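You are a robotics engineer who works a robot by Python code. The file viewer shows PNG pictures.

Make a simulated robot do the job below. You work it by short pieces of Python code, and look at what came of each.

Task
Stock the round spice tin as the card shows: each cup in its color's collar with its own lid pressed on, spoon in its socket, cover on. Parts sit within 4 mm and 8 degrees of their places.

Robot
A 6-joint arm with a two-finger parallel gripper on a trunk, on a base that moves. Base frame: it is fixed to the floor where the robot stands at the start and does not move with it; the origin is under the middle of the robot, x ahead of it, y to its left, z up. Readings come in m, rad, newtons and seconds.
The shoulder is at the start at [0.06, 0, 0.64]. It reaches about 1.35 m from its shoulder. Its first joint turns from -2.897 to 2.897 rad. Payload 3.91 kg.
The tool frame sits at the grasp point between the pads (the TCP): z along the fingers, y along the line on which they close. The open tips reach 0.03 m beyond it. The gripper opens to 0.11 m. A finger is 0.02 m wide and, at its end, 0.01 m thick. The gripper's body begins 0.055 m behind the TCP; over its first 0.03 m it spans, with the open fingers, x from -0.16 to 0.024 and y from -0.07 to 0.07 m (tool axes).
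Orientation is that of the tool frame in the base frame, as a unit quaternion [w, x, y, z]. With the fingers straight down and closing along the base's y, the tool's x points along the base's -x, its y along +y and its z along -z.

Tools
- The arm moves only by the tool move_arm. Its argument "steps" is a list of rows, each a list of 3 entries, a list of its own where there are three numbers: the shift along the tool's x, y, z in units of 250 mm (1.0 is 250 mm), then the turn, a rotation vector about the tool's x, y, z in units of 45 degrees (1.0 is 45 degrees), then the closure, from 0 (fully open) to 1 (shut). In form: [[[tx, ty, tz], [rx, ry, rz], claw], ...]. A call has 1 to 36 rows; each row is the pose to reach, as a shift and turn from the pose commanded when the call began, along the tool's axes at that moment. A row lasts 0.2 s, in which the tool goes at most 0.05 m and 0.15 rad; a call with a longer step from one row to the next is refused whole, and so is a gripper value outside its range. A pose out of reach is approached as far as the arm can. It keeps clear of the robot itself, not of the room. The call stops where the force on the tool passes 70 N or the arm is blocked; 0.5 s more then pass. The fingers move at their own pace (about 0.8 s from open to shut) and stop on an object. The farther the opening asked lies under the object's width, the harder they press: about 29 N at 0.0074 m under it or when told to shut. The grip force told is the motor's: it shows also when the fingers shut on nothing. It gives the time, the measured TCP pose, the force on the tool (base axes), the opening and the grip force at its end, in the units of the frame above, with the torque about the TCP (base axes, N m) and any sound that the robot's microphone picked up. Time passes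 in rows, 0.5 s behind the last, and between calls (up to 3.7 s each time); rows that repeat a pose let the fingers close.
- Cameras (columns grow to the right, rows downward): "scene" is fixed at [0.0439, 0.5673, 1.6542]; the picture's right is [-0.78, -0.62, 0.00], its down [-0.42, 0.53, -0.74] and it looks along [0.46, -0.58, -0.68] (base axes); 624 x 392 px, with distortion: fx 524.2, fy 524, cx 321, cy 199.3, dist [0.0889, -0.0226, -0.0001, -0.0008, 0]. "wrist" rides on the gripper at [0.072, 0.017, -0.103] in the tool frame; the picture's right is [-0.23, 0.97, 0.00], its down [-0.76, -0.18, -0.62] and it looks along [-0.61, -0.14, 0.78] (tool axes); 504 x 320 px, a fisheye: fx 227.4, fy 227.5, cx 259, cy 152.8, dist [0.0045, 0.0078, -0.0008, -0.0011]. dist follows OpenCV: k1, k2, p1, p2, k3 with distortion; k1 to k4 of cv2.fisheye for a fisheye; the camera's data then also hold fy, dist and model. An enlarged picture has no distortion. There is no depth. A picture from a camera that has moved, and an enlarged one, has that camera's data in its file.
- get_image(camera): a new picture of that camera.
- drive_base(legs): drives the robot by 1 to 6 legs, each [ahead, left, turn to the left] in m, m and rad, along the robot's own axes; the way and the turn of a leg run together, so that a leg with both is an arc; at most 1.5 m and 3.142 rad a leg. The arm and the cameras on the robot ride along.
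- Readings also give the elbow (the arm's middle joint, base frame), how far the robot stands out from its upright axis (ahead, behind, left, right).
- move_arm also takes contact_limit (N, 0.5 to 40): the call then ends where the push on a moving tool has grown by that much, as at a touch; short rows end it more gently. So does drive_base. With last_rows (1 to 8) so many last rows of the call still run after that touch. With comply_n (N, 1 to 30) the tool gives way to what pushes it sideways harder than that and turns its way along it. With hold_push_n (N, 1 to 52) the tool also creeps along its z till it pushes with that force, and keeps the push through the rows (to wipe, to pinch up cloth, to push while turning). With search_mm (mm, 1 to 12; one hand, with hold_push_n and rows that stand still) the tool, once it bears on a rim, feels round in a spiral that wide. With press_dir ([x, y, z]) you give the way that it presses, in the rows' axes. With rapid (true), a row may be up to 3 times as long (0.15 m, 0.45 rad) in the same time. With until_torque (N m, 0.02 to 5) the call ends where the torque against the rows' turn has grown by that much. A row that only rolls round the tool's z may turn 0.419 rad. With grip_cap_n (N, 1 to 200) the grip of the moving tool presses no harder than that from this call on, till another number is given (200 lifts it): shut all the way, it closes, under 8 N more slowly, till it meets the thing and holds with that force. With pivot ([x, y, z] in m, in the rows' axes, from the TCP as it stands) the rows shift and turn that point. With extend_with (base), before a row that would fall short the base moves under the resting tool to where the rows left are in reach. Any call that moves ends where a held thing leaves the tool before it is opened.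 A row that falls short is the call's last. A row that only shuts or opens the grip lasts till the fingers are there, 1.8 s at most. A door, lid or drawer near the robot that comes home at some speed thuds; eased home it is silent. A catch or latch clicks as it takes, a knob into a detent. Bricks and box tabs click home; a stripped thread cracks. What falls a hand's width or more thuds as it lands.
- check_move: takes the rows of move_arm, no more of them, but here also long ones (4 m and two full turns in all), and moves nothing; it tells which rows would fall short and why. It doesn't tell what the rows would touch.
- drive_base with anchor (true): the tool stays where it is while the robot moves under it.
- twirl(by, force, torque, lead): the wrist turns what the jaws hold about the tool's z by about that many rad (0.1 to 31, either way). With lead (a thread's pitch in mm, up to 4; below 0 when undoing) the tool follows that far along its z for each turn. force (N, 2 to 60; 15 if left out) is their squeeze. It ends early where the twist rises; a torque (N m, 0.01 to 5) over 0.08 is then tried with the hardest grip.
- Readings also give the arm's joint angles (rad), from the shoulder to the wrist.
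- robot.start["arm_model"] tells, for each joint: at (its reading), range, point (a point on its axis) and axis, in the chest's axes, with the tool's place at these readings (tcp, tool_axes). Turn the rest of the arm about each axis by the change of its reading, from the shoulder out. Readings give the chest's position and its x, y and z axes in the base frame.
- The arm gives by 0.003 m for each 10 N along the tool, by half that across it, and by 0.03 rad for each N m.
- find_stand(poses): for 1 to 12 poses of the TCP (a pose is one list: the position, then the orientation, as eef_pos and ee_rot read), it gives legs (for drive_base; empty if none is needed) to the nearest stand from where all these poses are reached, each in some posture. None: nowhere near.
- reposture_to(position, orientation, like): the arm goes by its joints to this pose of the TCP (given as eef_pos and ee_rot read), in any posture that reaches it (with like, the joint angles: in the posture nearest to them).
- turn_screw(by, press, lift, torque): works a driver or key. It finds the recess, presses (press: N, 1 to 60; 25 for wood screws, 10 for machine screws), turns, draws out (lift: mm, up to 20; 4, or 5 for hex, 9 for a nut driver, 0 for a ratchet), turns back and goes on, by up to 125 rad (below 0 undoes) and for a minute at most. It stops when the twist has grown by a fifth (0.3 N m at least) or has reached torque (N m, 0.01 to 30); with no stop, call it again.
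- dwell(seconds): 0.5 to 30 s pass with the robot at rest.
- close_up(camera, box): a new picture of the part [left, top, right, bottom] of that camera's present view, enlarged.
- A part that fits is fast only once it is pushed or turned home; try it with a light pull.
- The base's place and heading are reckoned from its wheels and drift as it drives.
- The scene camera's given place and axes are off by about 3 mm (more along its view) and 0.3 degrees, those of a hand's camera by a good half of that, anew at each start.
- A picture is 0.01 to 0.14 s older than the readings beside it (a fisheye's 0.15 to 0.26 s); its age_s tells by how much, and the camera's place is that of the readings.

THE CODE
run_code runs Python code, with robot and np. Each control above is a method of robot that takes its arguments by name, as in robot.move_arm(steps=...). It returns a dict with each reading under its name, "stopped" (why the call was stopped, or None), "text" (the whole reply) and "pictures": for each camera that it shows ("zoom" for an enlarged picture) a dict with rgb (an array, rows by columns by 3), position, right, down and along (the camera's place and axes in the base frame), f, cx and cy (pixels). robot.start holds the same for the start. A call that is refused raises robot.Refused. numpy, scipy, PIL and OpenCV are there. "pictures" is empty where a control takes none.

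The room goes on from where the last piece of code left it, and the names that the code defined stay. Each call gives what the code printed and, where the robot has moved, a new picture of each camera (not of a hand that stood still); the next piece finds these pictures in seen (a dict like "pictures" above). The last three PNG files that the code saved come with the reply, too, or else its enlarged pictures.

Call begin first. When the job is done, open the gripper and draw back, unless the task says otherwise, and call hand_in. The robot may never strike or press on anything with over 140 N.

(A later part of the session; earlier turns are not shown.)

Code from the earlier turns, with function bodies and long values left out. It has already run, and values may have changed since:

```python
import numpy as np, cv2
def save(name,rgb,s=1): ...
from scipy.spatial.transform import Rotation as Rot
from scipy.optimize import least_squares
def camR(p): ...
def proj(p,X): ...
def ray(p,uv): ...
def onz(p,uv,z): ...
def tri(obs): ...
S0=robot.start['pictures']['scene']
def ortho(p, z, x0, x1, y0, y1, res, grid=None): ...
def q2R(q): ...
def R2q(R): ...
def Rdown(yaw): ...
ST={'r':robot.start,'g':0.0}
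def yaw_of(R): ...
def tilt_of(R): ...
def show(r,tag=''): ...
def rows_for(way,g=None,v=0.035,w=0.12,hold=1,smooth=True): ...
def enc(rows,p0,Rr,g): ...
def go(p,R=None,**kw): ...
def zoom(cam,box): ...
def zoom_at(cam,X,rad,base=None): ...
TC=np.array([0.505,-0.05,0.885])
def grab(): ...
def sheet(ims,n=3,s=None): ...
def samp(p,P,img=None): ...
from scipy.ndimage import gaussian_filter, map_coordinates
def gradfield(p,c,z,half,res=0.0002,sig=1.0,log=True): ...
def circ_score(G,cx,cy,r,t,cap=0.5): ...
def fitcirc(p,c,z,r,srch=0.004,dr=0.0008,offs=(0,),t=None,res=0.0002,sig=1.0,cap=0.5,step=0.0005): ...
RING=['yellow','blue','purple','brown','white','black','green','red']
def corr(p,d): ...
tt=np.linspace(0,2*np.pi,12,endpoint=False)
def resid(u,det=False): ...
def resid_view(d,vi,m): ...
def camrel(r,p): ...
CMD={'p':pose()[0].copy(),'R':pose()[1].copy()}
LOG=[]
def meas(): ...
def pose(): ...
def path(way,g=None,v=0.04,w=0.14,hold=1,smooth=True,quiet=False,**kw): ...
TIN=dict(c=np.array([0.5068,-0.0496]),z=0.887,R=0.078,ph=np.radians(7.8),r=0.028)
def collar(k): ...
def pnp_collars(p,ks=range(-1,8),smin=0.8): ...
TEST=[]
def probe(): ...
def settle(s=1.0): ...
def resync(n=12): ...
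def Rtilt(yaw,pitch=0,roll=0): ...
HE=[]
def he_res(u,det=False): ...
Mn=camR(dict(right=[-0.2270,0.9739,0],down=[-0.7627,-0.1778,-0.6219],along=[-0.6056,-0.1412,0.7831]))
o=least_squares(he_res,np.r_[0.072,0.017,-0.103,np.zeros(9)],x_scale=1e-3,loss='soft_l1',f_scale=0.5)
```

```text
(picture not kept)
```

```python
HT=o.x[:3].copy(); HM=Rot.from_rotvec(o.x[3:6]).as_matrix()@Mn
TIN['c']=TIN['c']+o.x[6:8]; TIN['z']+=o.x[8]; TIN['ph']+=o.x[11]
CMD['R']=Rot.from_rotvec([0.0015,0.0042,0]).as_matrix()@CMD['R']; LOG.clear()
def wfix(p,ps=None):
    P,R=pose() if ps is None else ps
    q=dict(p); q['position']=P+R@HT; q['right'],q['down'],q['along']=HM@R.T; q['tcp']=(P,R); return q
def wimg(): return wfix(robot.get_image(camera='wrist')['pictures']['wrist'])
def wz(X,rad,b=None):
    return wfix(zoom_at('wrist',X,rad,wimg() if b is None else b))
SD=np.zeros(6)
def sz(X,rad):
    return corr(zoom_at('scene',X,rad,corr(S0,SD)),SD)
ROUGH={'cup_orange':(0.675,0.155),'cup_white':(0.60,0.122),'cup_blue':(0.54,0.283),'cup_green':(0.473,0.275),'cup_black':(0.465,0.195),'cup_yellow':(0.385,0.15),
'cup_brown':(0.662,-0.205),'cup_purple':(0.575,-0.222),'cup_red':(0.535,-0.305),
'lid_red':(0.62,0.235),'lid_yellow':(0.48,0.125),'lid_purple':(0.383,0.24),'lid_orange':(0.69,-0.092),'lid_blue':(0.652,-0.327),'lid_green':(0.547,-0.38),'lid_white':(0.45,-0.232),'lid_black':(0.438,-0.313),'lid_brown':(0.458,-0.385),'spoon':(0.668,-0.015)}
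go([0.40,0.19,1.06],0); settle()
z=sz(TC,0.12); save('a.png',z['rgb'],2); ZS_tin=z
b=wimg(); save('b.png',wz([0.5,0.19,0.89],0.16,b)['rgb'],2)
SV={}
def survey(names,rad=0.045):
    b=wimg()
    for n in names:
        SV.setdefault(n,[]).append(wz([*ROUGH[n],0.895 if n[0]=='c' else 0.882],rad,b))
survey(['cup_white','cup_blue','cup_green','cup_black','cup_yellow','lid_yellow','lid_purple','lid_red'])
save('c.png',sheet([v[-1]['rgb'] for v in SV.values()],4),0.75)
```

```text
t115.3 p [0.4    0.1911 1.0585] yaw-0.11 tilt [ 0.11 -0.34] F [-0.2, 0.0, -0.4] T [0.01, 0.01, 0.02] w 0.1098 gf 0.1  
   meas-cmd mm [ 0.   1.1 -1.5] mrad [-6. -2. -2.]
at 116 s; pictures: scene, wrist, a.png, b.png, c.png
```

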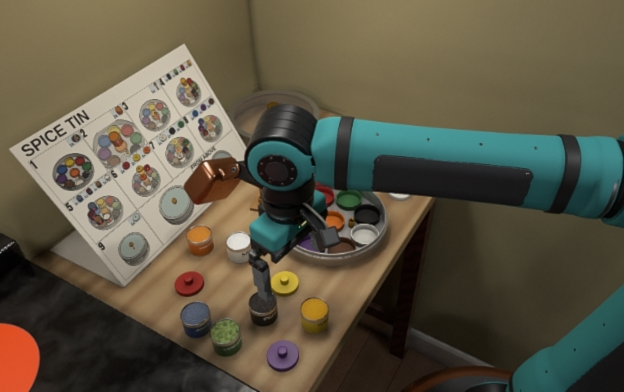

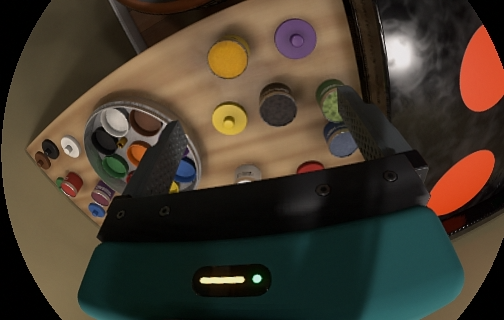

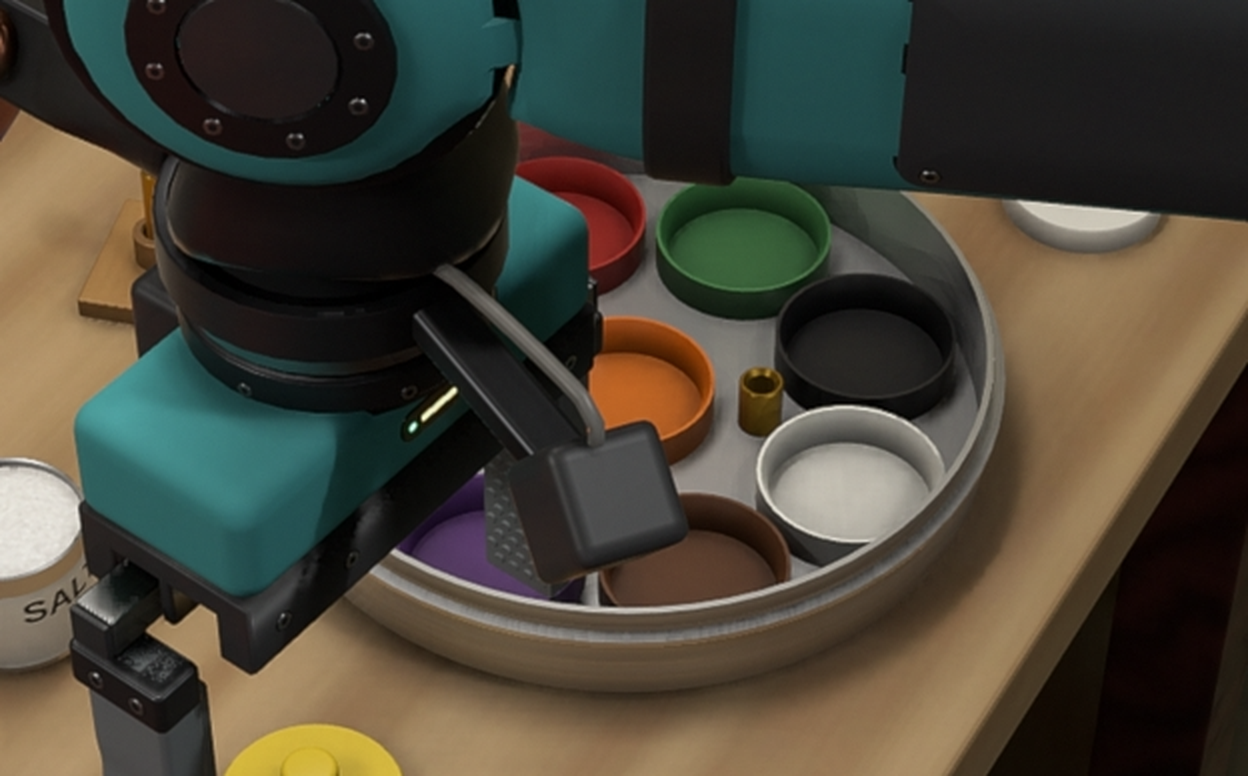

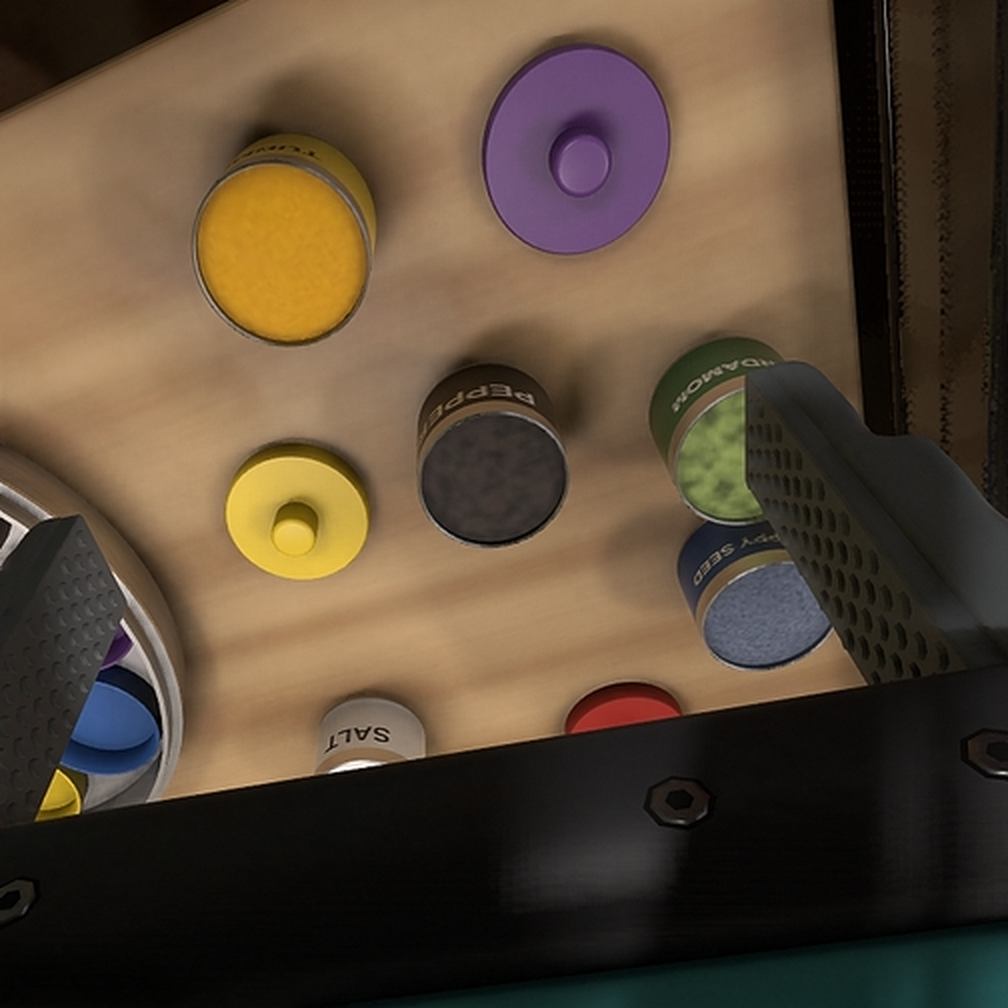

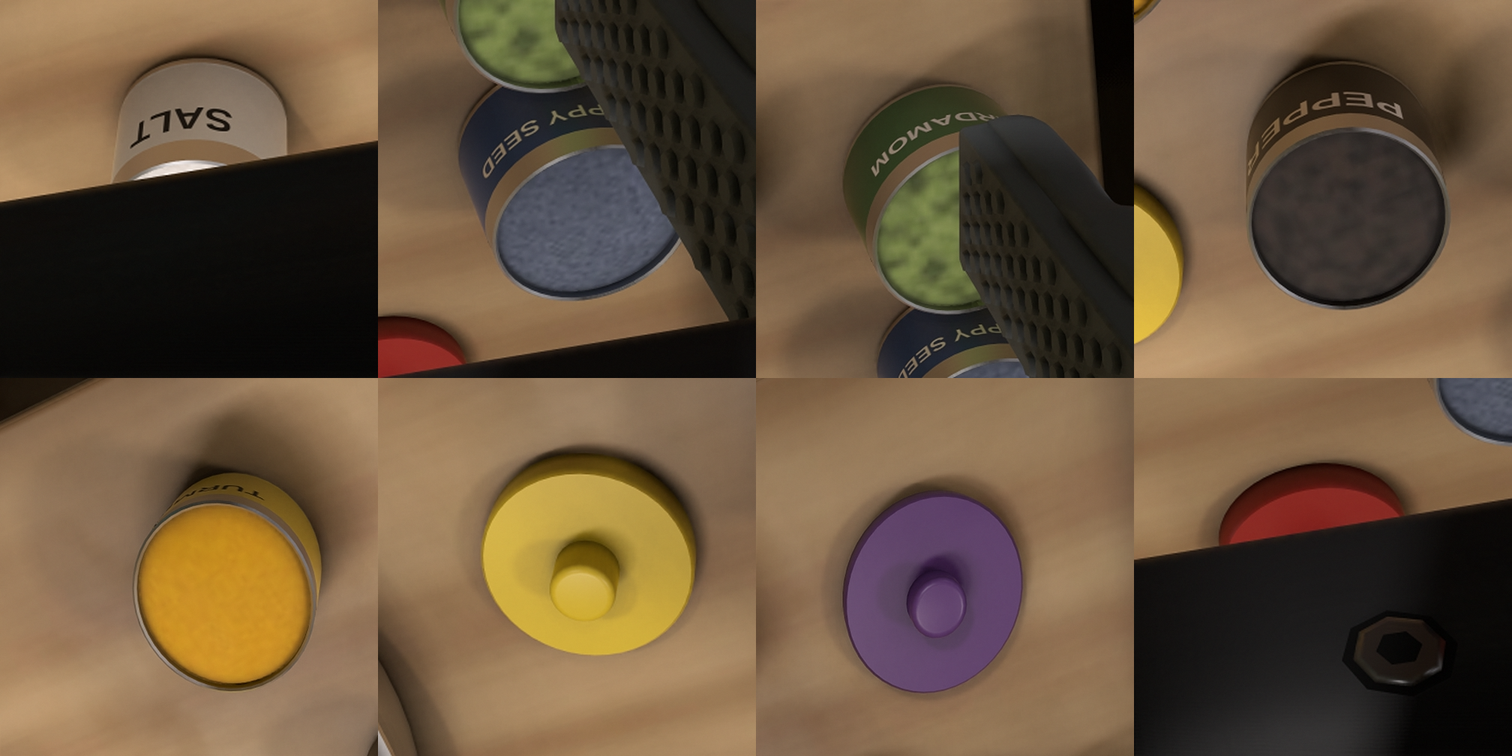

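```python
A=onz(S0,(124,286),0.868); B=onz(S0,(255,161),0.868); e=(B-A)/np.linalg.norm(B-A)
for P0,uv in [(A,(10,148)),(B,(185,44))]:
    d=ray(S0,uv)[0]; t=((P0-S0['position'])@e)/(d@e); print(P0,S0['position']+t*d)
go([0.47,0.24,1.06],0,quiet=True); settle(); survey(['cup_blue','cup_green','cup_black','lid_red','lid_yellow'])
go([0.57,0.17,1.06],0,quiet=True); settle(); survey(['cup_white','cup_orange','lid_red'])
go([0.58,-0.05,1.06],0,quiet=True); settle(); survey(['spoon','lid_orange'])
go([0.56,-0.24,1.06],0,quiet=True); settle(); survey(['cup_brown','cup_purple','lid_blue','cup_red'])
go([0.43,-0.29,1.06],0,quiet=True); settle(); survey(['cup_purple','cup_red','lid_green','lid_white','lid_black','lid_brown'])
ZS_tin=sz(TC,0.12)
SS={n:sz([*ROUGH[n],0.895 if n[0]=='c' else 0.882],0.045) for n in ROUGH}
save('a.png',sheet([v[-1]['rgb'] for v in SV.values()],5),0.6)
save('b.png',sheet([v['rgb'] for v in SS.values()],5),0.6)
print(list(SV),list(SS))
```

```text
[0.7132 0.3096 0.868 ] [0.8618 0.334  1.131 ]
[ 0.7827 -0.1118  0.868 ] [ 0.9329 -0.0871  1.128 ]
['cup_white', 'cup_blue', 'cup_green', 'cup_black', 'cup_yellow', 'lid_yellow', 'lid_purple', 'lid_red', 'cup_orange', 'spoon', 'lid_orange', 'cup_brown', 'cup_purple', 'lid_blue', 'cup_red', 'lid_green', 'lid_white', 'lid_black', 'lid_brown'] ['cup_orange', 'cup_white', 'cup_blue', 'cup_green', 'cup_black', 'cup_yellow', 'cup_brown', 'cup_purple', 'cup_red', 'lid_red', 'lid_yellow', 'lid_purple', 'lid_orange', 'lid_blue', 'lid_green', 'lid_white', 'lid_black', 'lid_brown', 'spoon']
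at 130 s; pictures: scene, wrist, a.png, b.png
```

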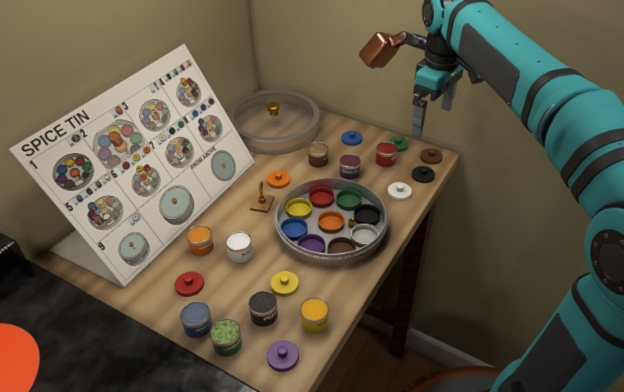

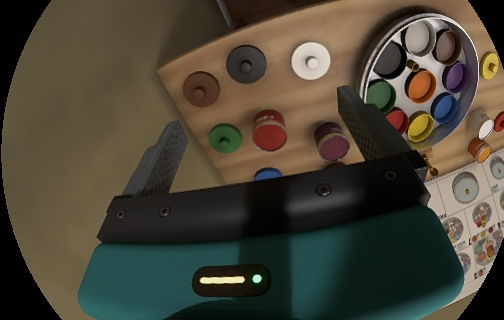

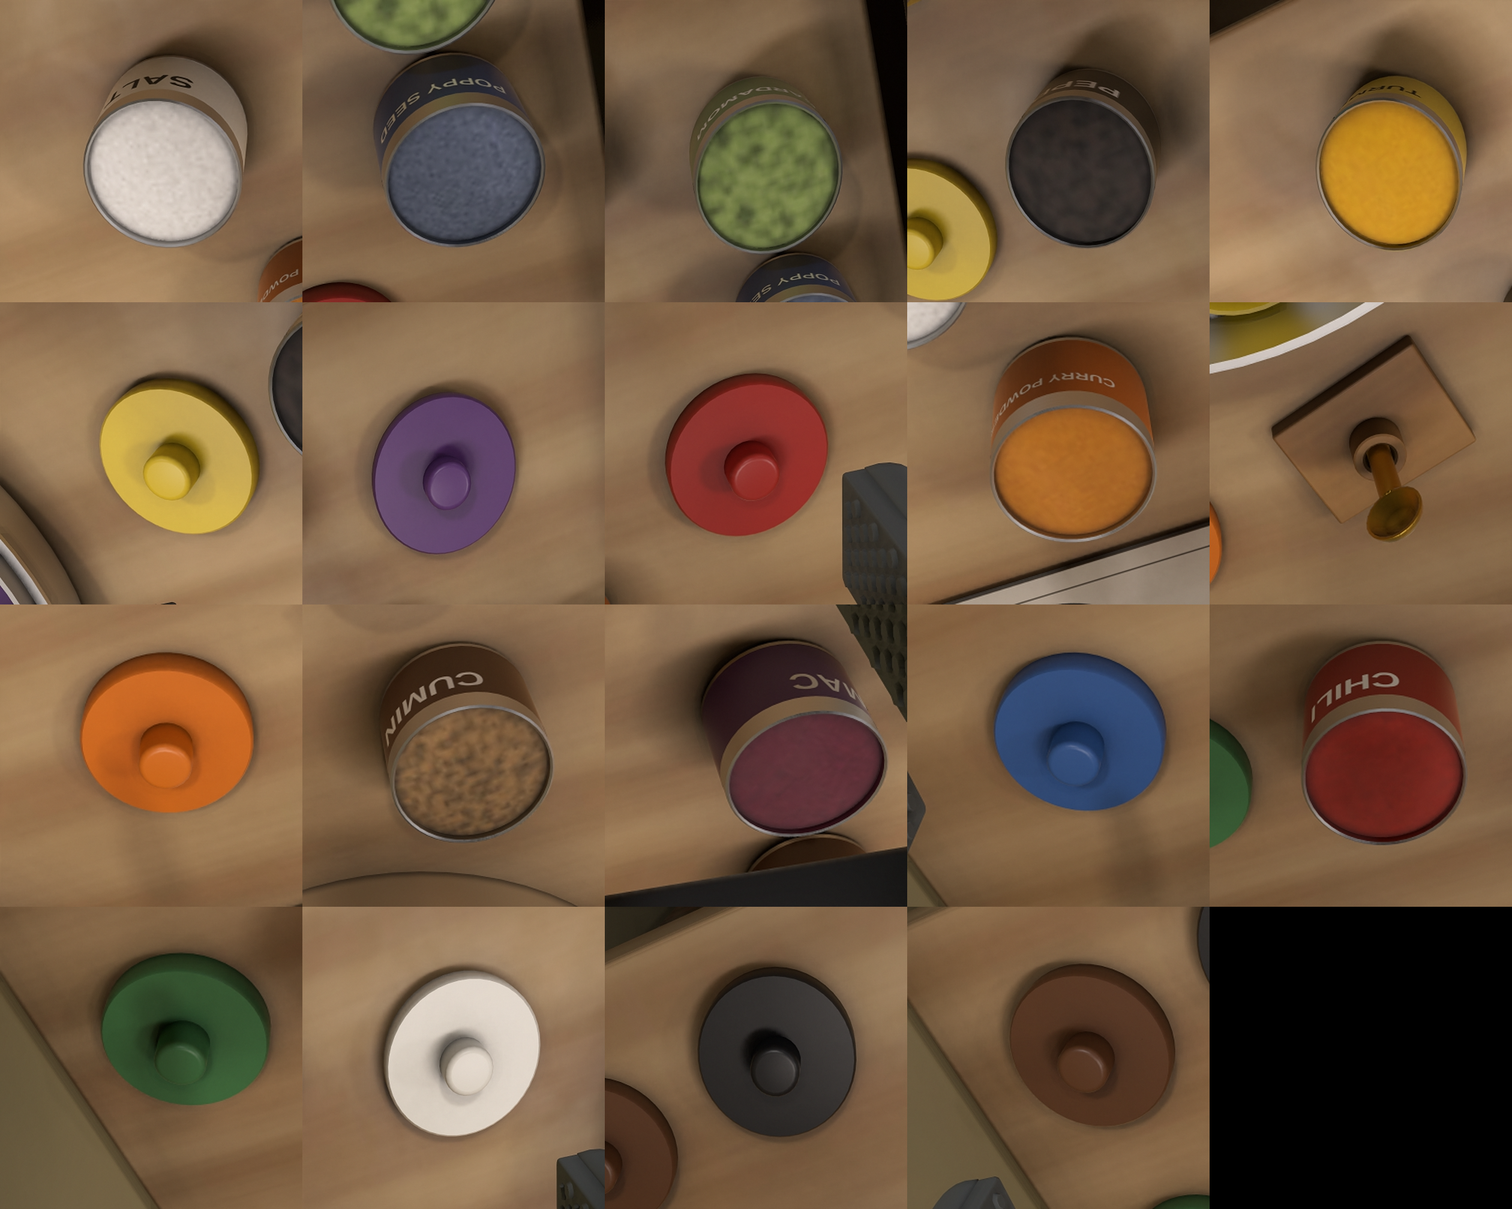

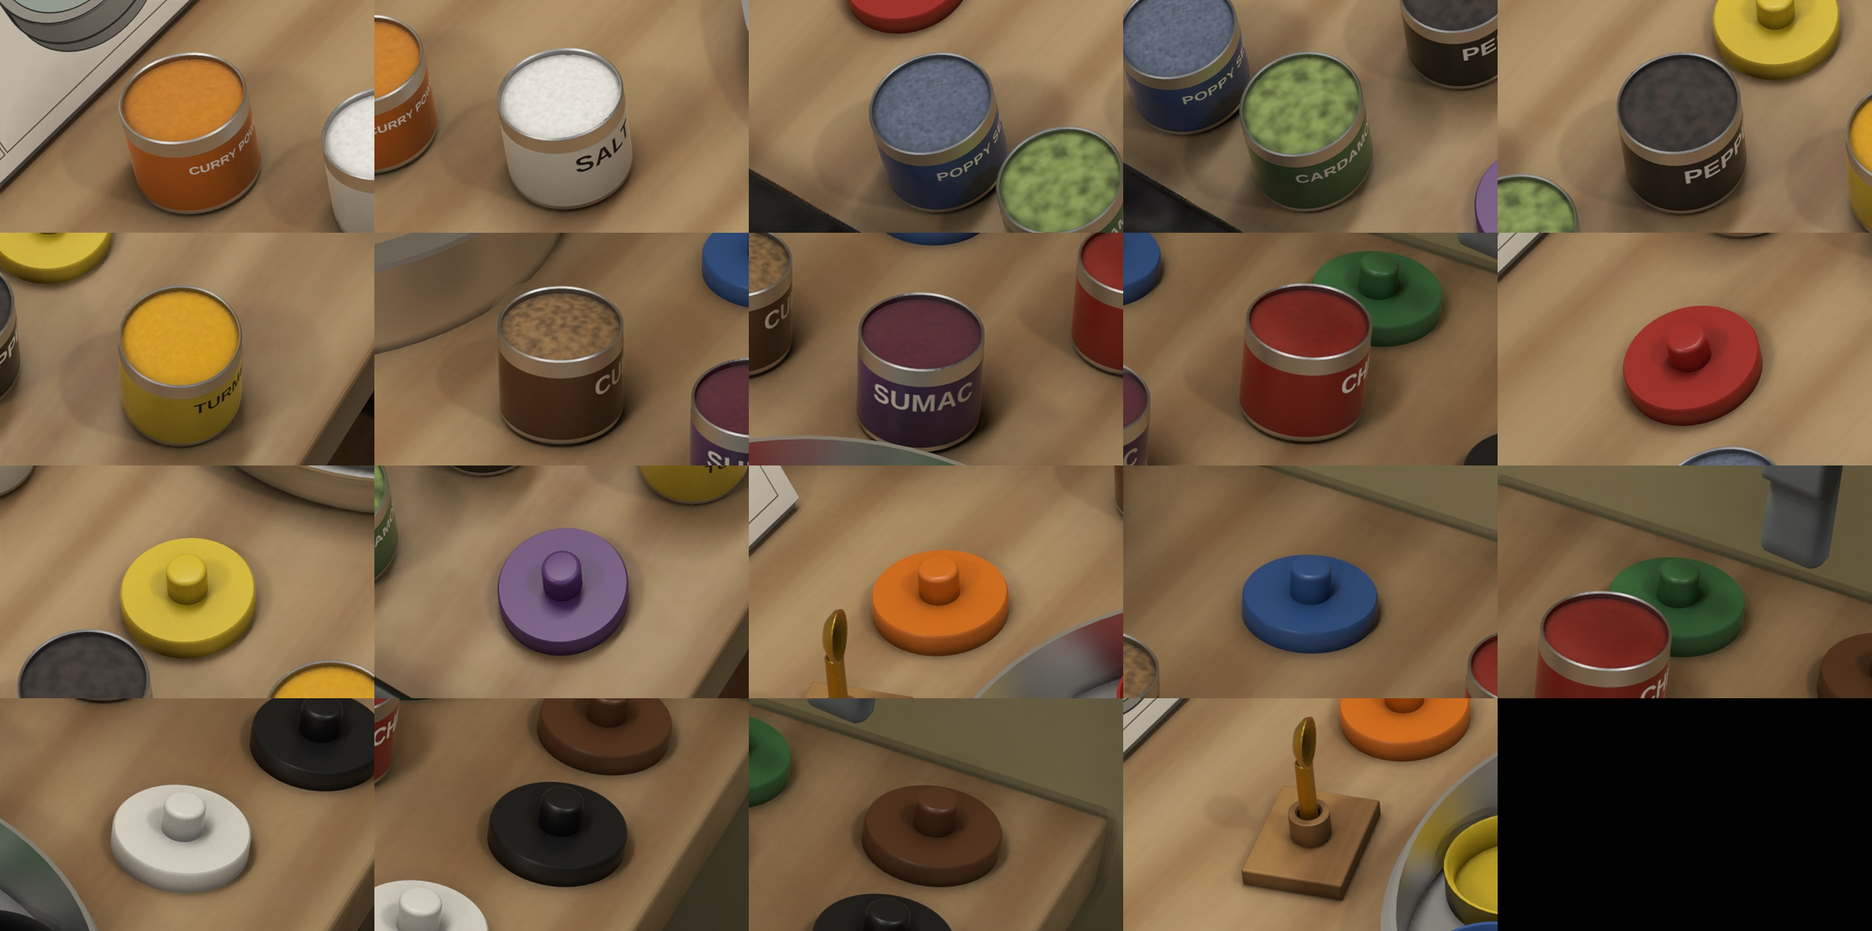

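```python
def drawc(p,circs,im=None,s=1):
    im=np.ascontiguousarray(p['rgb']).copy() if im is None else im
    if s!=1: im=cv2.resize(im,None,fx=s,fy=s,interpolation=cv2.INTER_CUBIC)
    t=np.linspace(0,2*np.pi,48,endpoint=False)
    for c in circs:
        x,y,z,r=c[:4]; col=c[4] if len(c)>4 else (0,255,255)
        uv=proj(p,np.c_[x+r*np.cos(t),y+r*np.sin(t),np.full(len(t),z)])
        for u in uv: cv2.circle(im,(int(round(((u[0]+.5)*s-.5)*16)),int(round(((u[1]+.5)*s-.5)*16))),16,col,-1,cv2.LINE_AA,4)
    return im
good={n:[v for v in SV[n]] for n in SV}
for n in ['cup_white','cup_blue','cup_green','lid_red']: good[n]=SV[n][1:]
good['lid_red']=SV['lid_red'][-1:]
FIT=[]; ims=[]
for n in ROUGH:
    if n=='spoon': continue
    z,r=(0.912,0.0245) if n[0]=='c' else (0.878,0.027)
    for p in good[n]+[SS[n]]:
        x,s=fitcirc(p,ROUGH[n],z,r,srch=0.016,dr=0.0012,step=0.001,res=0.0003,sig=1.5,cap=0.4,t=np.linspace(0,2*np.pi,60,endpoint=False))
        x,s=fitcirc(p,x[:2],z,x[2],srch=0.001,dr=0.0008,cap=0.4)
        FIT.append((n,p,z,x,s)); print(n,p['cam'],x*1000,round(s,2)); ims.append(cv2.resize(drawc(p,[(x[0],x[1],z,x[2])]),None,fx=0.5,fy=0.5,interpolation=cv2.INTER_AREA))
save('a.png',sheet(ims,6))
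```

```text
cup_orange wrist [671.5076 160.0059  22.6798] 0.99
cup_orange scene [669.5739 159.3183  22.8436] 0.99
cup_white wrist [598.6545 125.8384  23.5617] 0.92
cup_white scene [596.263  124.2101  23.9847] 0.92
cup_blue wrist [538.2784 286.1689  22.7798] 0.98
cup_blue scene [535.5504 286.84    22.9091] 0.97
cup_green wrist [473.8606 279.9282  22.691 ] 0.97
cup_green scene [470.7186 280.3711  24.0036] 0.9
cup_black wrist [464.5793 201.2152  22.7689] 0.99
cup_black wrist [464.4644 201.0556  22.6275] 1.0
cup_black scene [461.7259 200.8616  22.8425] 1.0
cup_yellow wrist [385.8368 157.6224  22.6474] 0.99
cup_yellow scene [383.2519 156.4182  22.8558] 0.99
cup_brown wrist [ 658.1643 -199.5764   22.6779] 0.96
cup_brown scene [ 658.8524 -200.0719   22.9496] 0.9
cup_purple wrist [ 573.9375 -208.6799   22.6185] 1.0
cup_purple wrist [ 572.6713 -208.7794   22.6918] 0.99
cup_purple scene [ 573.882  -209.7096   22.897 ] 0.99
cup_red wrist [ 534.2371 -297.2971   22.5835] 1.0
cup_red wrist [ 532.3022 -297.6494   22.6598] 1.0
cup_red scene [ 534.0975 -300.0789   22.891 ] 1.0
lid_red wrist [621.1357 237.0023  25.8007] 0.97
lid_red scene [618.8284 234.8353  25.7509] 0.94
lid_yellow wrist [481.714  127.5168  25.6594] 0.99
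lid_yellow wrist [481.2917 126.9963  25.6227] 0.99
lid_yellow scene [479.6032 125.5413  25.7626] 0.98
lid_purple wrist [386.7487 241.568   25.9146] 0.96
lid_purple scene [383.7368 239.2178  25.6497] 0.96
lid_orange wrist [688.7625 -87.8139  25.6547] 0.94
lid_orange scene [688.5683 -91.776   25.7096] 0.87
lid_blue wrist [ 649.7346 -322.0826   25.5977] 0.86
lid_blue scene [ 651.1525 -325.8152   25.7696] 0.81
lid_green wrist [ 545.2066 -370.3915   25.5736] 0.87
lid_green scene [ 546.9237 -375.4201   25.7747] 0.6
lid_white wrist [ 448.9443 -223.6393   25.7508] 1.0
lid_white scene [ 449.3001 -228.2522   25.8104] 0.96
lid_black wrist [ 437.3    -307.6866   25.7061] 0.96
lid_black scene [ 437.9672 -312.7796   25.8348] 0.78
lid_brown wrist [ 453.8315 -377.2906   27.8717] 0.71
lid_brown scene [ 457.5431 -384.1357   25.7909] 0.75
at 130 s; pictures: a.png
```

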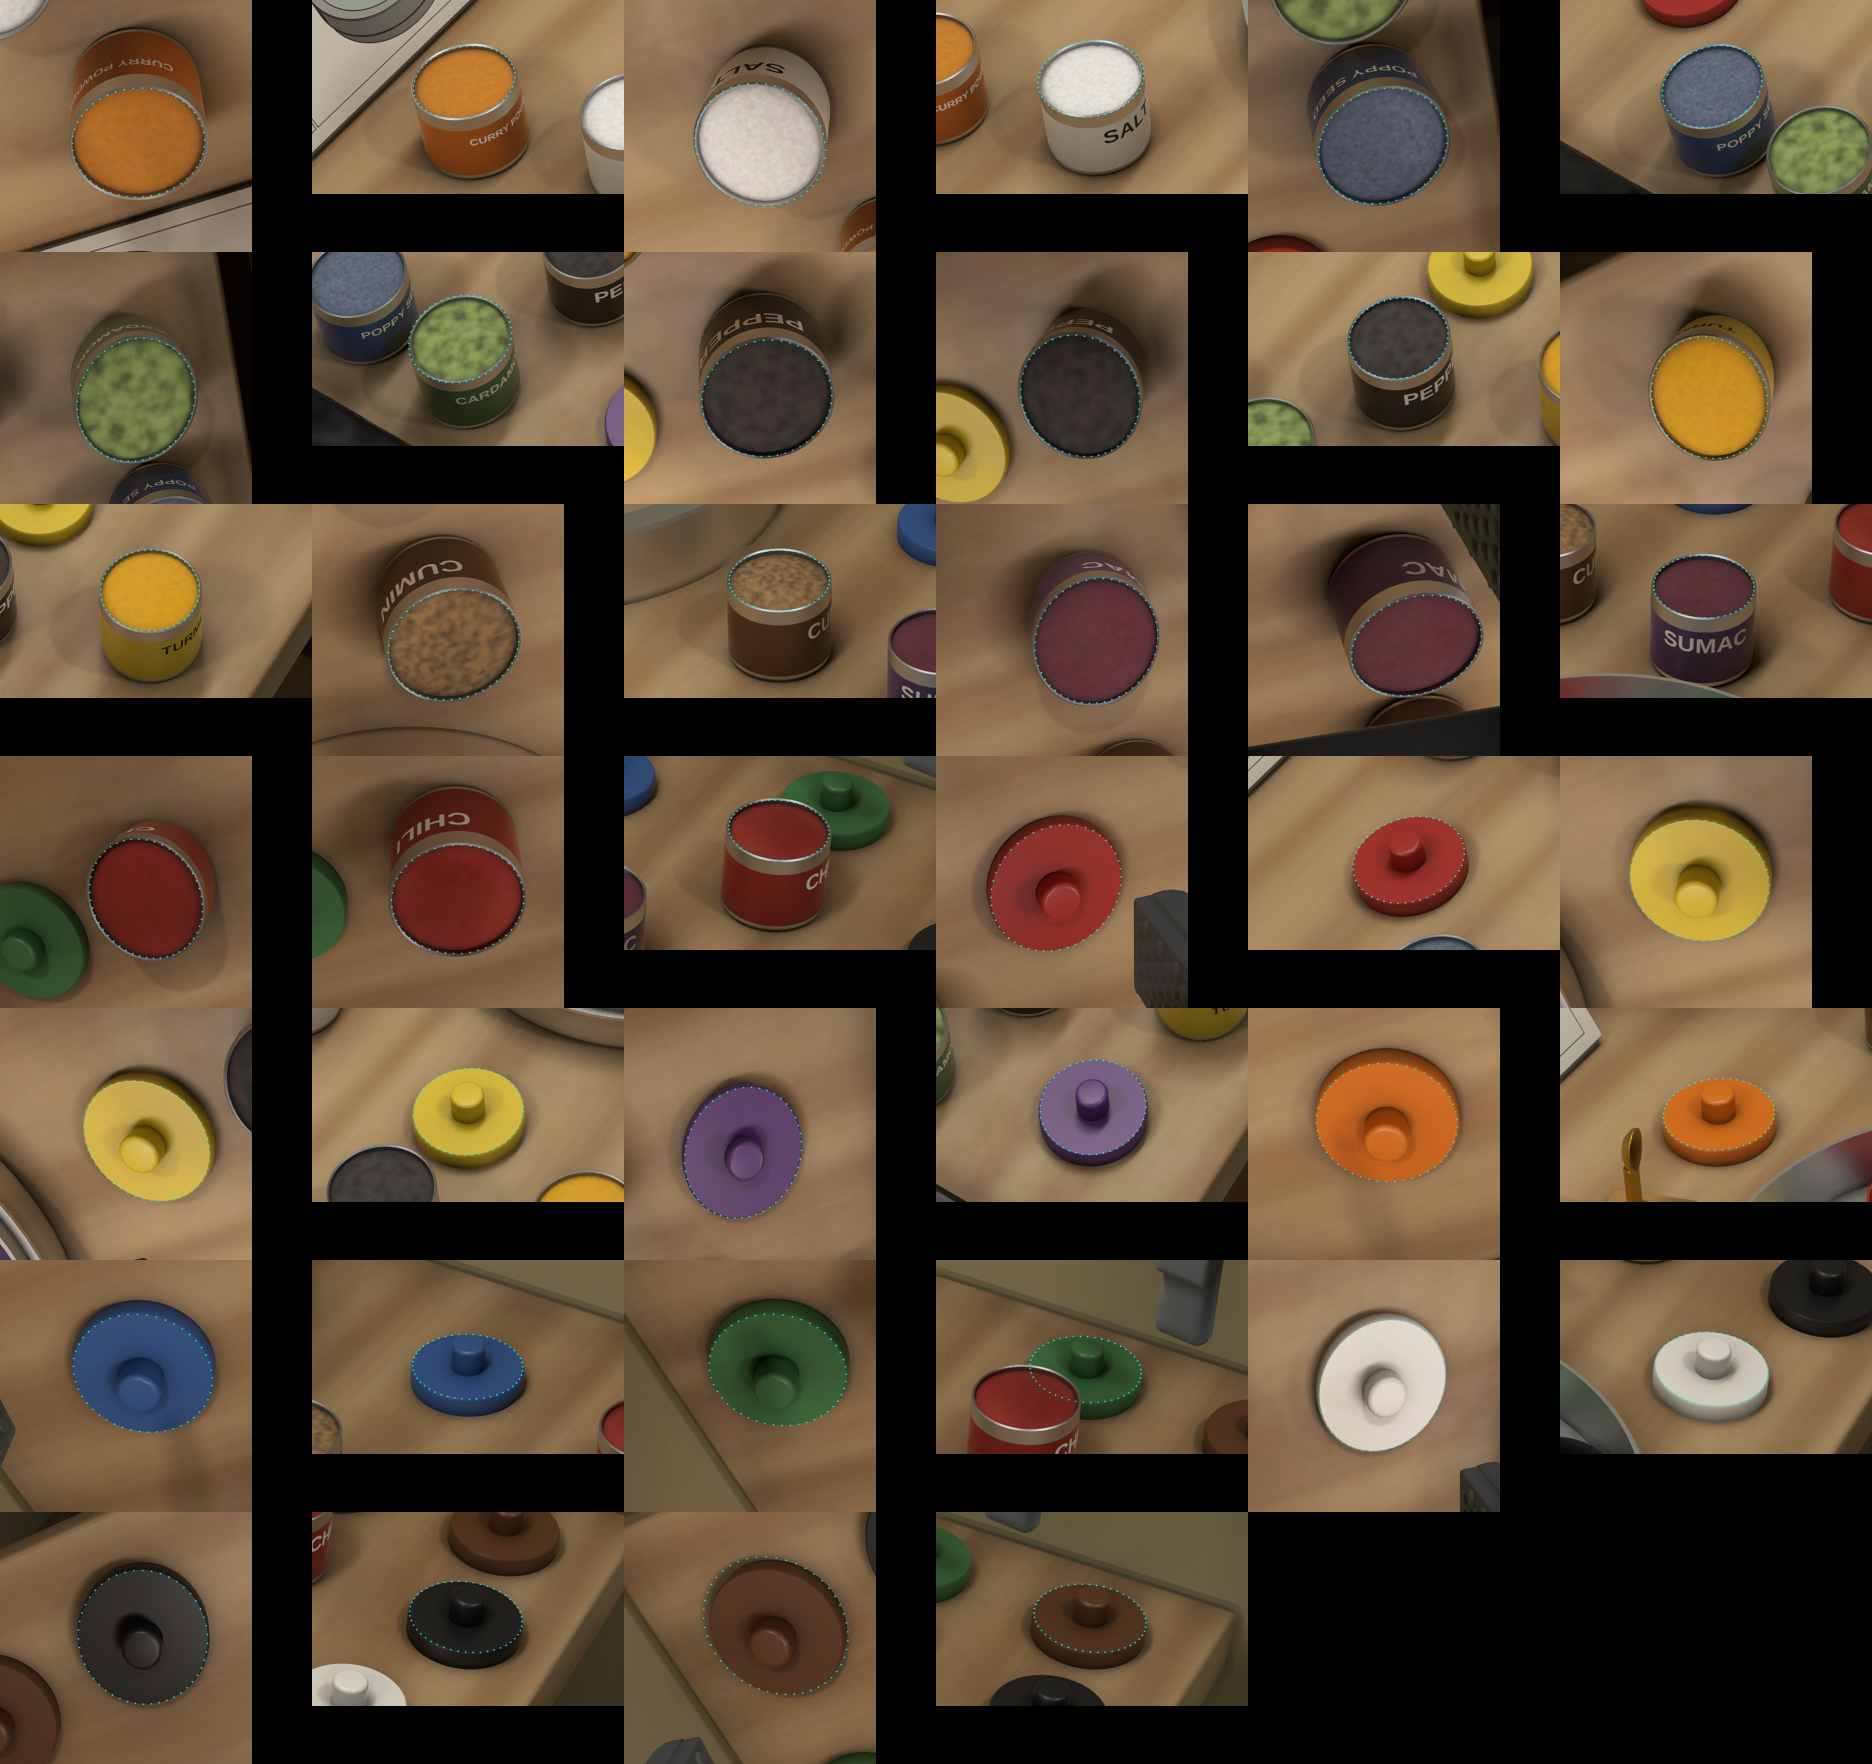

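```python
def cpts(p,x,z): return proj(p,np.c_[x[0]+x[2]*np.cos(tt),x[1]+x[2]*np.sin(tt),np.full(12,z)])
PX2=[]
for n,p,z,x,s in FIT:
    if n[0]=='c': x2,s=fitcirc(p,x[:2],z,0.0238,srch=0.0015,dr=0.0004,offs=(0,-0.0011),cap=0.5)
    else: x2,s=fitcirc(p,x[:2] if x[2]<0.027 else (0.4555,-0.379),z,0.0257,srch=0.003,dr=0.0002,cap=0.3)
    PX2.append((n,p,cpts(p,x2,z)))
for k in range(-1,8):
    x,s=fitcirc(ZS_tin,collar(k),TIN['z'],0.028,srch=0.005,dr=0.0002,offs=(0,-0.0012),cap=0.3); print(k,(x[:2]-collar(k))*1000,x[2],s)
    PX2.append((k,ZS_tin,cpts(ZS_tin,x,TIN['z'])))
names=[n for n in ROUGH if n!='spoon']
def res2(u,det=False):
    d=u[:6]; zc,zl,rc,rl=u[6:10]; P=u[10:].reshape(-1,2); out=[]
    for n,p,uv in PX2:
        q=corr(p,d) if p['cam']=='scene' else p
        if isinstance(n,str):
            c=P[names.index(n)]; z,r=(zc,rc) if n[0]=='c' else (zl,rl)
        else: c=collar(n); z,r=TIN['z'],TIN['r']
        X=onz(q,uv,z)[:,:2]; out.append((np.linalg.norm(X-c,axis=1)-r)*1000)
        if det: print(n,p['cam'],np.round((X.mean(0)-c)*1000,2),np.round(out[-1].mean(),2))
    return np.r_[np.concatenate(out),d[:3]/0.004,d[3:]/0.006]
u0=np.r_[np.zeros(6),0.912,0.878,0.0238,0.0257,np.array([ROUGH[n] for n in names]).ravel()]
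o2=least_squares(res2,u0,x_scale=1e-3,loss='soft_l1',f_scale=0.4); print(o2.x[:10]*1000); _=res2(o2.x,True)
POS={n:o2.x[10:].reshape(-1,2)[i] for i,n in enumerate(names)}; print(POS)
```

```text
-1 [-1.5857 -1.3208] 0.027906766404242573 0.9498755463566653
0 [-0.8464 -0.8564] 0.02814412874108328 0.9800261078516157
1 [-1.3808 -0.6133] 0.028136802293349927 0.9041675002606946
2 [-1.849  -1.3032] 0.028035680647456394 0.8346837369659226
3 [-1.9515 -1.5364] 0.02829504829434828 0.8285518300753936
4 [-1.9703 -2.1376] 0.02818279678784181 0.8438454047816586
5 [-1.1679 -2.5022] 0.02826315635735067 0.8796335250289987
6 [-0.7721 -2.194 ] 0.028143691195029075 0.8597901901512011
7 [-0.6045 -1.4442] 0.028105772715558655 0.9002302524333344
[ -4.7042  -2.2591   2.3759   2.5012  -2.7666  -3.753  910.999  880.0021  23.8655  25.5394]
cup_orange wrist [-0.02  0.53] 0.14
cup_orange scene [ 0.02 -0.52] 0.11
cup_white wrist [0.08 0.66] -0.48
cup_white scene [-0.04 -0.3 ] 0.02
cup_blue wrist [-0.19 -0.24] 0.07
cup_blue scene [0.19 0.23] 0.05
cup_green wrist [-0.18 -0.19] -0.04
cup_green scene [0.2  0.21] 0.1
cup_black wrist [0.04 0.25] -0.02
cup_black wrist [-0.3  -0.24] -0.1
cup_black scene [ 0.22 -0.05] 0.09
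cup_yellow wrist [-0.15  0.22] -0.05
cup_yellow scene [ 0.15 -0.22] 0.07
cup_brown wrist [-0.17 -0.22] -0.07
cup_brown scene [0.17 0.22] 0.08
cup_purple wrist [ 0.18 -0.12] -0.19
cup_purple wrist [-0.66  0.02] -0.01
cup_purple scene [0.33 0.1 ] 0.07
cup_red wrist [0.43 0.26] -0.05
cup_red wrist [-0.86  0.17] -0.04
cup_red scene [ 0.16 -0.34] 0.08
lid_red wrist [0.17 0.39] 0.08
lid_red scene [-0.18 -0.4 ] 0.1
lid_yellow wrist [-0.06  0.18] -0.06
lid_yellow wrist [ 0.03 -0.06] -0.12
lid_yellow scene [ 0.03 -0.12] 0.09
lid_purple wrist [ 0.01 -0.  ] -0.01
lid_purple scene [-0.01  0.  ] -0.03
lid_orange wrist [0.15 0.73] -0.05
lid_orange scene [-0.15 -0.72] 0.01
lid_blue wrist [ 0.06 -0.25] -0.12
lid_blue scene [-0.05  0.23] 0.05
lid_green wrist [-0.38  0.01] -0.13
lid_green scene [ 0.34 -0.01] 0.01
lid_white wrist [-0.08 -0.27] 0.04
lid_white scene [0.09 0.29] 0.1
lid_black wrist [-0.   -0.14] -0.04
lid_black scene [0.01 0.16] 0.12
lid_brown wrist [-0.15  0.27] -0.09
lid_brown scene [ 0.15 -0.26] 0.07
-1 scene [-0.47  0.37] -0.19
0 scene [0.09 0.48] 0.04
1 scene [-0.02  0.62] 0.04
2 scene [-0.24  0.1 ] -0.06
3 scene [-0.38  0.19] 0.2
4 scene [-0.7 -0.1] 0.08
5 scene [-0.29 -0.34] 0.15
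6 scene [-0.17 -0.17] 0.03
7 scene [0.02 0.23] -0.01
{'cup_orange': array([0.6724, 0.1594]), 'cup_white': array([0.599 , 0.1245]), 'cup_blue': array([0.5391, 0.2867]), 'cup_green': array([0.4743, 0.2804]), 'cup_black': array([0.4649, 0.2011]), 'cup_yellow': array([0.3861, 0.1573]), 'cup_brown': array([ 0.6591, -0.1994]), 'cup_purple': array([ 0.5741, -0.2086]), 'cup_red': array([ 0.534, -0.298]), 'lid_red': array([0.6201, 0.2363]), 'lid_yellow': array([0.4807, 0.1279]), 'lid_purple': array([0.386 , 0.2412]), 'lid_orange': array([ 0.6874, -0.0882]), 'lid_blue': array([ 0.6486, -0.3211]), 'lid_green': array([ 0.5443, -0.3697]), 'lid_white': array([ 0.4484, -0.2237]), 'lid_black': array([ 0.4368, -0.3073]), 'lid_brown': array([ 0.4556, -0.3778])}
at 130 s; pictures: none, as the robot has not moved
```

```python
SD=o2.x[:6].copy(); SSc={n:corr(p,SD) for n,p in SS.items()}; ZSt=corr(ZS_tin,SD); S1=corr(S0,SD)
def rz_map(ps,c,r0,r1,z0,z1,res=0.0001,arc=None):
    # for each (r,z): mean gradient normal to the projected circle
    rs=np.arange(r0,r1,res); zs=np.arange(z1,z0,-res); acc=np.zeros((len(zs),len(rs)))
    for p in ps:
        a0=np.arctan2(p['position'][1]-c[1],p['position'][0]-c[0])
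        t=a0+np.radians(np.linspace(-180,180,60,endpoint=False) if arc is None else np.linspace(arc[0],arc[1],40))
        im=np.sqrt(p['rgb'].astype(np.float32)+8); gx=gaussian_filter(im,(1,1,0),order=(0,1,0)); gy=gaussian_filter(im,(1,1,0),order=(1,0,0))
        Rr,Z=np.meshgrid(rs,zs)
        for a in t:
            P=np.stack([c[0]+Rr*np.cos(a),c[1]+Rr*np.sin(a),Z],-1)
            Pm=P[len(zs)//2,len(rs)//2]; tg=np.diff(proj(p,[Pm,Pm+1e-4*np.array([-np.sin(a),np.cos(a),0])]),axis=0)[0]; tg/=np.linalg.norm(tg)
            a1,_=samp(p,P,gx); a2,_=samp(p,P,gy)
            acc+=np.tanh(np.linalg.norm(-tg[1]*a1+tg[0]*a2,axis=-1)/0.3)
    acc/=len(ps)*len(t)
    return rs,zs,acc
def rz_img(rs,zs,acc,s=2):
    im=cv2.applyColorMap((np.clip(acc/acc.max(),0,1)**2*255).astype(np.uint8),cv2.COLORMAP_INFERNO)[...,::-1].copy(); im=cv2.resize(im,None,fx=s,fy=s)
    res=rs[1]-rs[0]
    for z in np.arange(np.ceil(zs[-1]/0.005)*0.005,zs[0],0.005):
        v=int((zs[0]-z)/res*s); cv2.line(im,(0,v),(15,v),(0,255,255),1); cv2.putText(im,'%.0f'%(z*1000),(16,v+4),0,0.4,(0,255,255),1)
    for r in np.arange(np.ceil(rs[0]/0.005)*0.005,rs[-1],0.005):
        u=int((r-rs[0])/res*s); cv2.line(im,(u,0),(u,10),(0,255,255),1); cv2.putText(im,'%.0f'%(r*1000),(u-6,22),0,0.4,(0,255,255),1)
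    return im
def peaks(rs,zs,acc,n=8):
    from scipy.ndimage import maximum_filter
    m=(acc==maximum_filter(acc,9)); I=np.argwhere(m); I=sorted(I,key=lambda i:-acc[i[0],i[1]])[:n]
    return [(round(float(rs[j]*1000),1),round(float(zs[i]*1000),1),round(float(acc[i,j]),2)) for i,j in I]
ims=[]
for n in ['cup_orange','cup_black','lid_yellow','lid_white']:
    m=rz_map([SSc[n]]+good[n][-1:],POS[n],0.003,0.03,0.86,0.918,0.0002,arc=(-75,75)); print(n,peaks(*m)); ims.append(rz_img(*m,s=3))
save('a.png',sheet(ims,4))
HEv=[wfix(h['rep'],h['cmd']) for h in HE]
def worldfix(q):
    Rw=Rot.from_rotvec(o.x[9:12]).as_matrix(); Rz=Rot.from_rotvec([0,0,o.x[11]]).as_matrix(); q=dict(q)
    c0=np.array([0.5068,-0.0496,0.887]); q['position']=np.r_[TIN['c'],TIN['z']]+Rz@(q['position']-c0); q['right'],q['down'],q['along']=camR(q)@Rz.T; return q
HEv=[worldfix(h['q']) for h in HE]
m=rz_map(HEv[::2]+[ZSt],TIN['c'],0.095,0.125,0.86,0.918,0.0002); print('tin',peaks(*m)); i1=rz_img(*m,s=3)
m=rz_map(HEv[::2]+[ZSt],TIN['c'],0.015,0.035,0.86,0.9,0.0002); print('collar',peaks(*m)); i2=rz_img(*m,s=3)
m=rz_map([ZSt],TIN['c'],0.095,0.125,0.86,0.918,0.0002,arc=(-70,70)); print('tin near',peaks(*m)); i3=rz_img(*m,s=3)
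save('b.png',sheet([i1,i2,i3],3))
```

```text
cup_orange [(23.2, 911.8, 0.96), (22.0, 909.0, 0.95), (23.4, 869.0, 0.89), (24.4, 904.2, 0.89), (24.8, 874.8, 0.89), (24.0, 871.0, 0.88), (24.4, 872.4, 0.88), (3.0, 875.4, 0.69)]
cup_black [(22.8, 911.0, 1.0), (23.8, 902.8, 0.91), (24.2, 874.6, 0.87), (23.6, 871.4, 0.82), (21.0, 898.8, 0.71), (22.6, 897.0, 0.7), (22.2, 895.6, 0.69), (19.6, 896.8, 0.66)]
lid_yellow [(25.6, 880.2, 1.0), (8.2, 880.6, 1.0), (7.4, 891.4, 0.99), (26.2, 870.4, 0.97), (3.2, 885.6, 0.9), (25.2, 866.6, 0.9), (27.2, 868.8, 0.9), (8.4, 877.4, 0.87)]
lid_white [(25.6, 879.8, 0.99), (7.6, 891.2, 0.99), (8.0, 879.4, 0.97), (26.2, 870.0, 0.94), (5.2, 860.0, 0.79), (28.8, 872.4, 0.76), (28.4, 870.6, 0.76), (3.0, 875.8, 0.76)]
tin [(109.2, 875.4, 0.88), (109.6, 873.2, 0.87), (109.4, 906.0, 0.85), (115.2, 900.0, 0.77), (112.6, 862.8, 0.73), (106.2, 881.8, 0.72), (113.6, 861.2, 0.72), (111.4, 906.4, 0.71)]
collar [(28.2, 887.2, 1.0), (26.8, 870.8, 0.97), (24.2, 876.0, 0.96), (24.6, 881.4, 0.95), (28.2, 873.6, 0.95), (35.0, 898.8, 0.48), (32.8, 900.0, 0.47)]
tin near [(112.0, 906.0, 1.0), (116.0, 898.0, 1.0), (112.8, 898.4, 1.0), (114.8, 913.2, 0.99), (114.0, 911.8, 0.99), (109.0, 901.8, 0.99), (117.0, 904.0, 0.97), (118.0, 905.4, 0.97)]
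at 130 s; pictures: a.png, b.png
```

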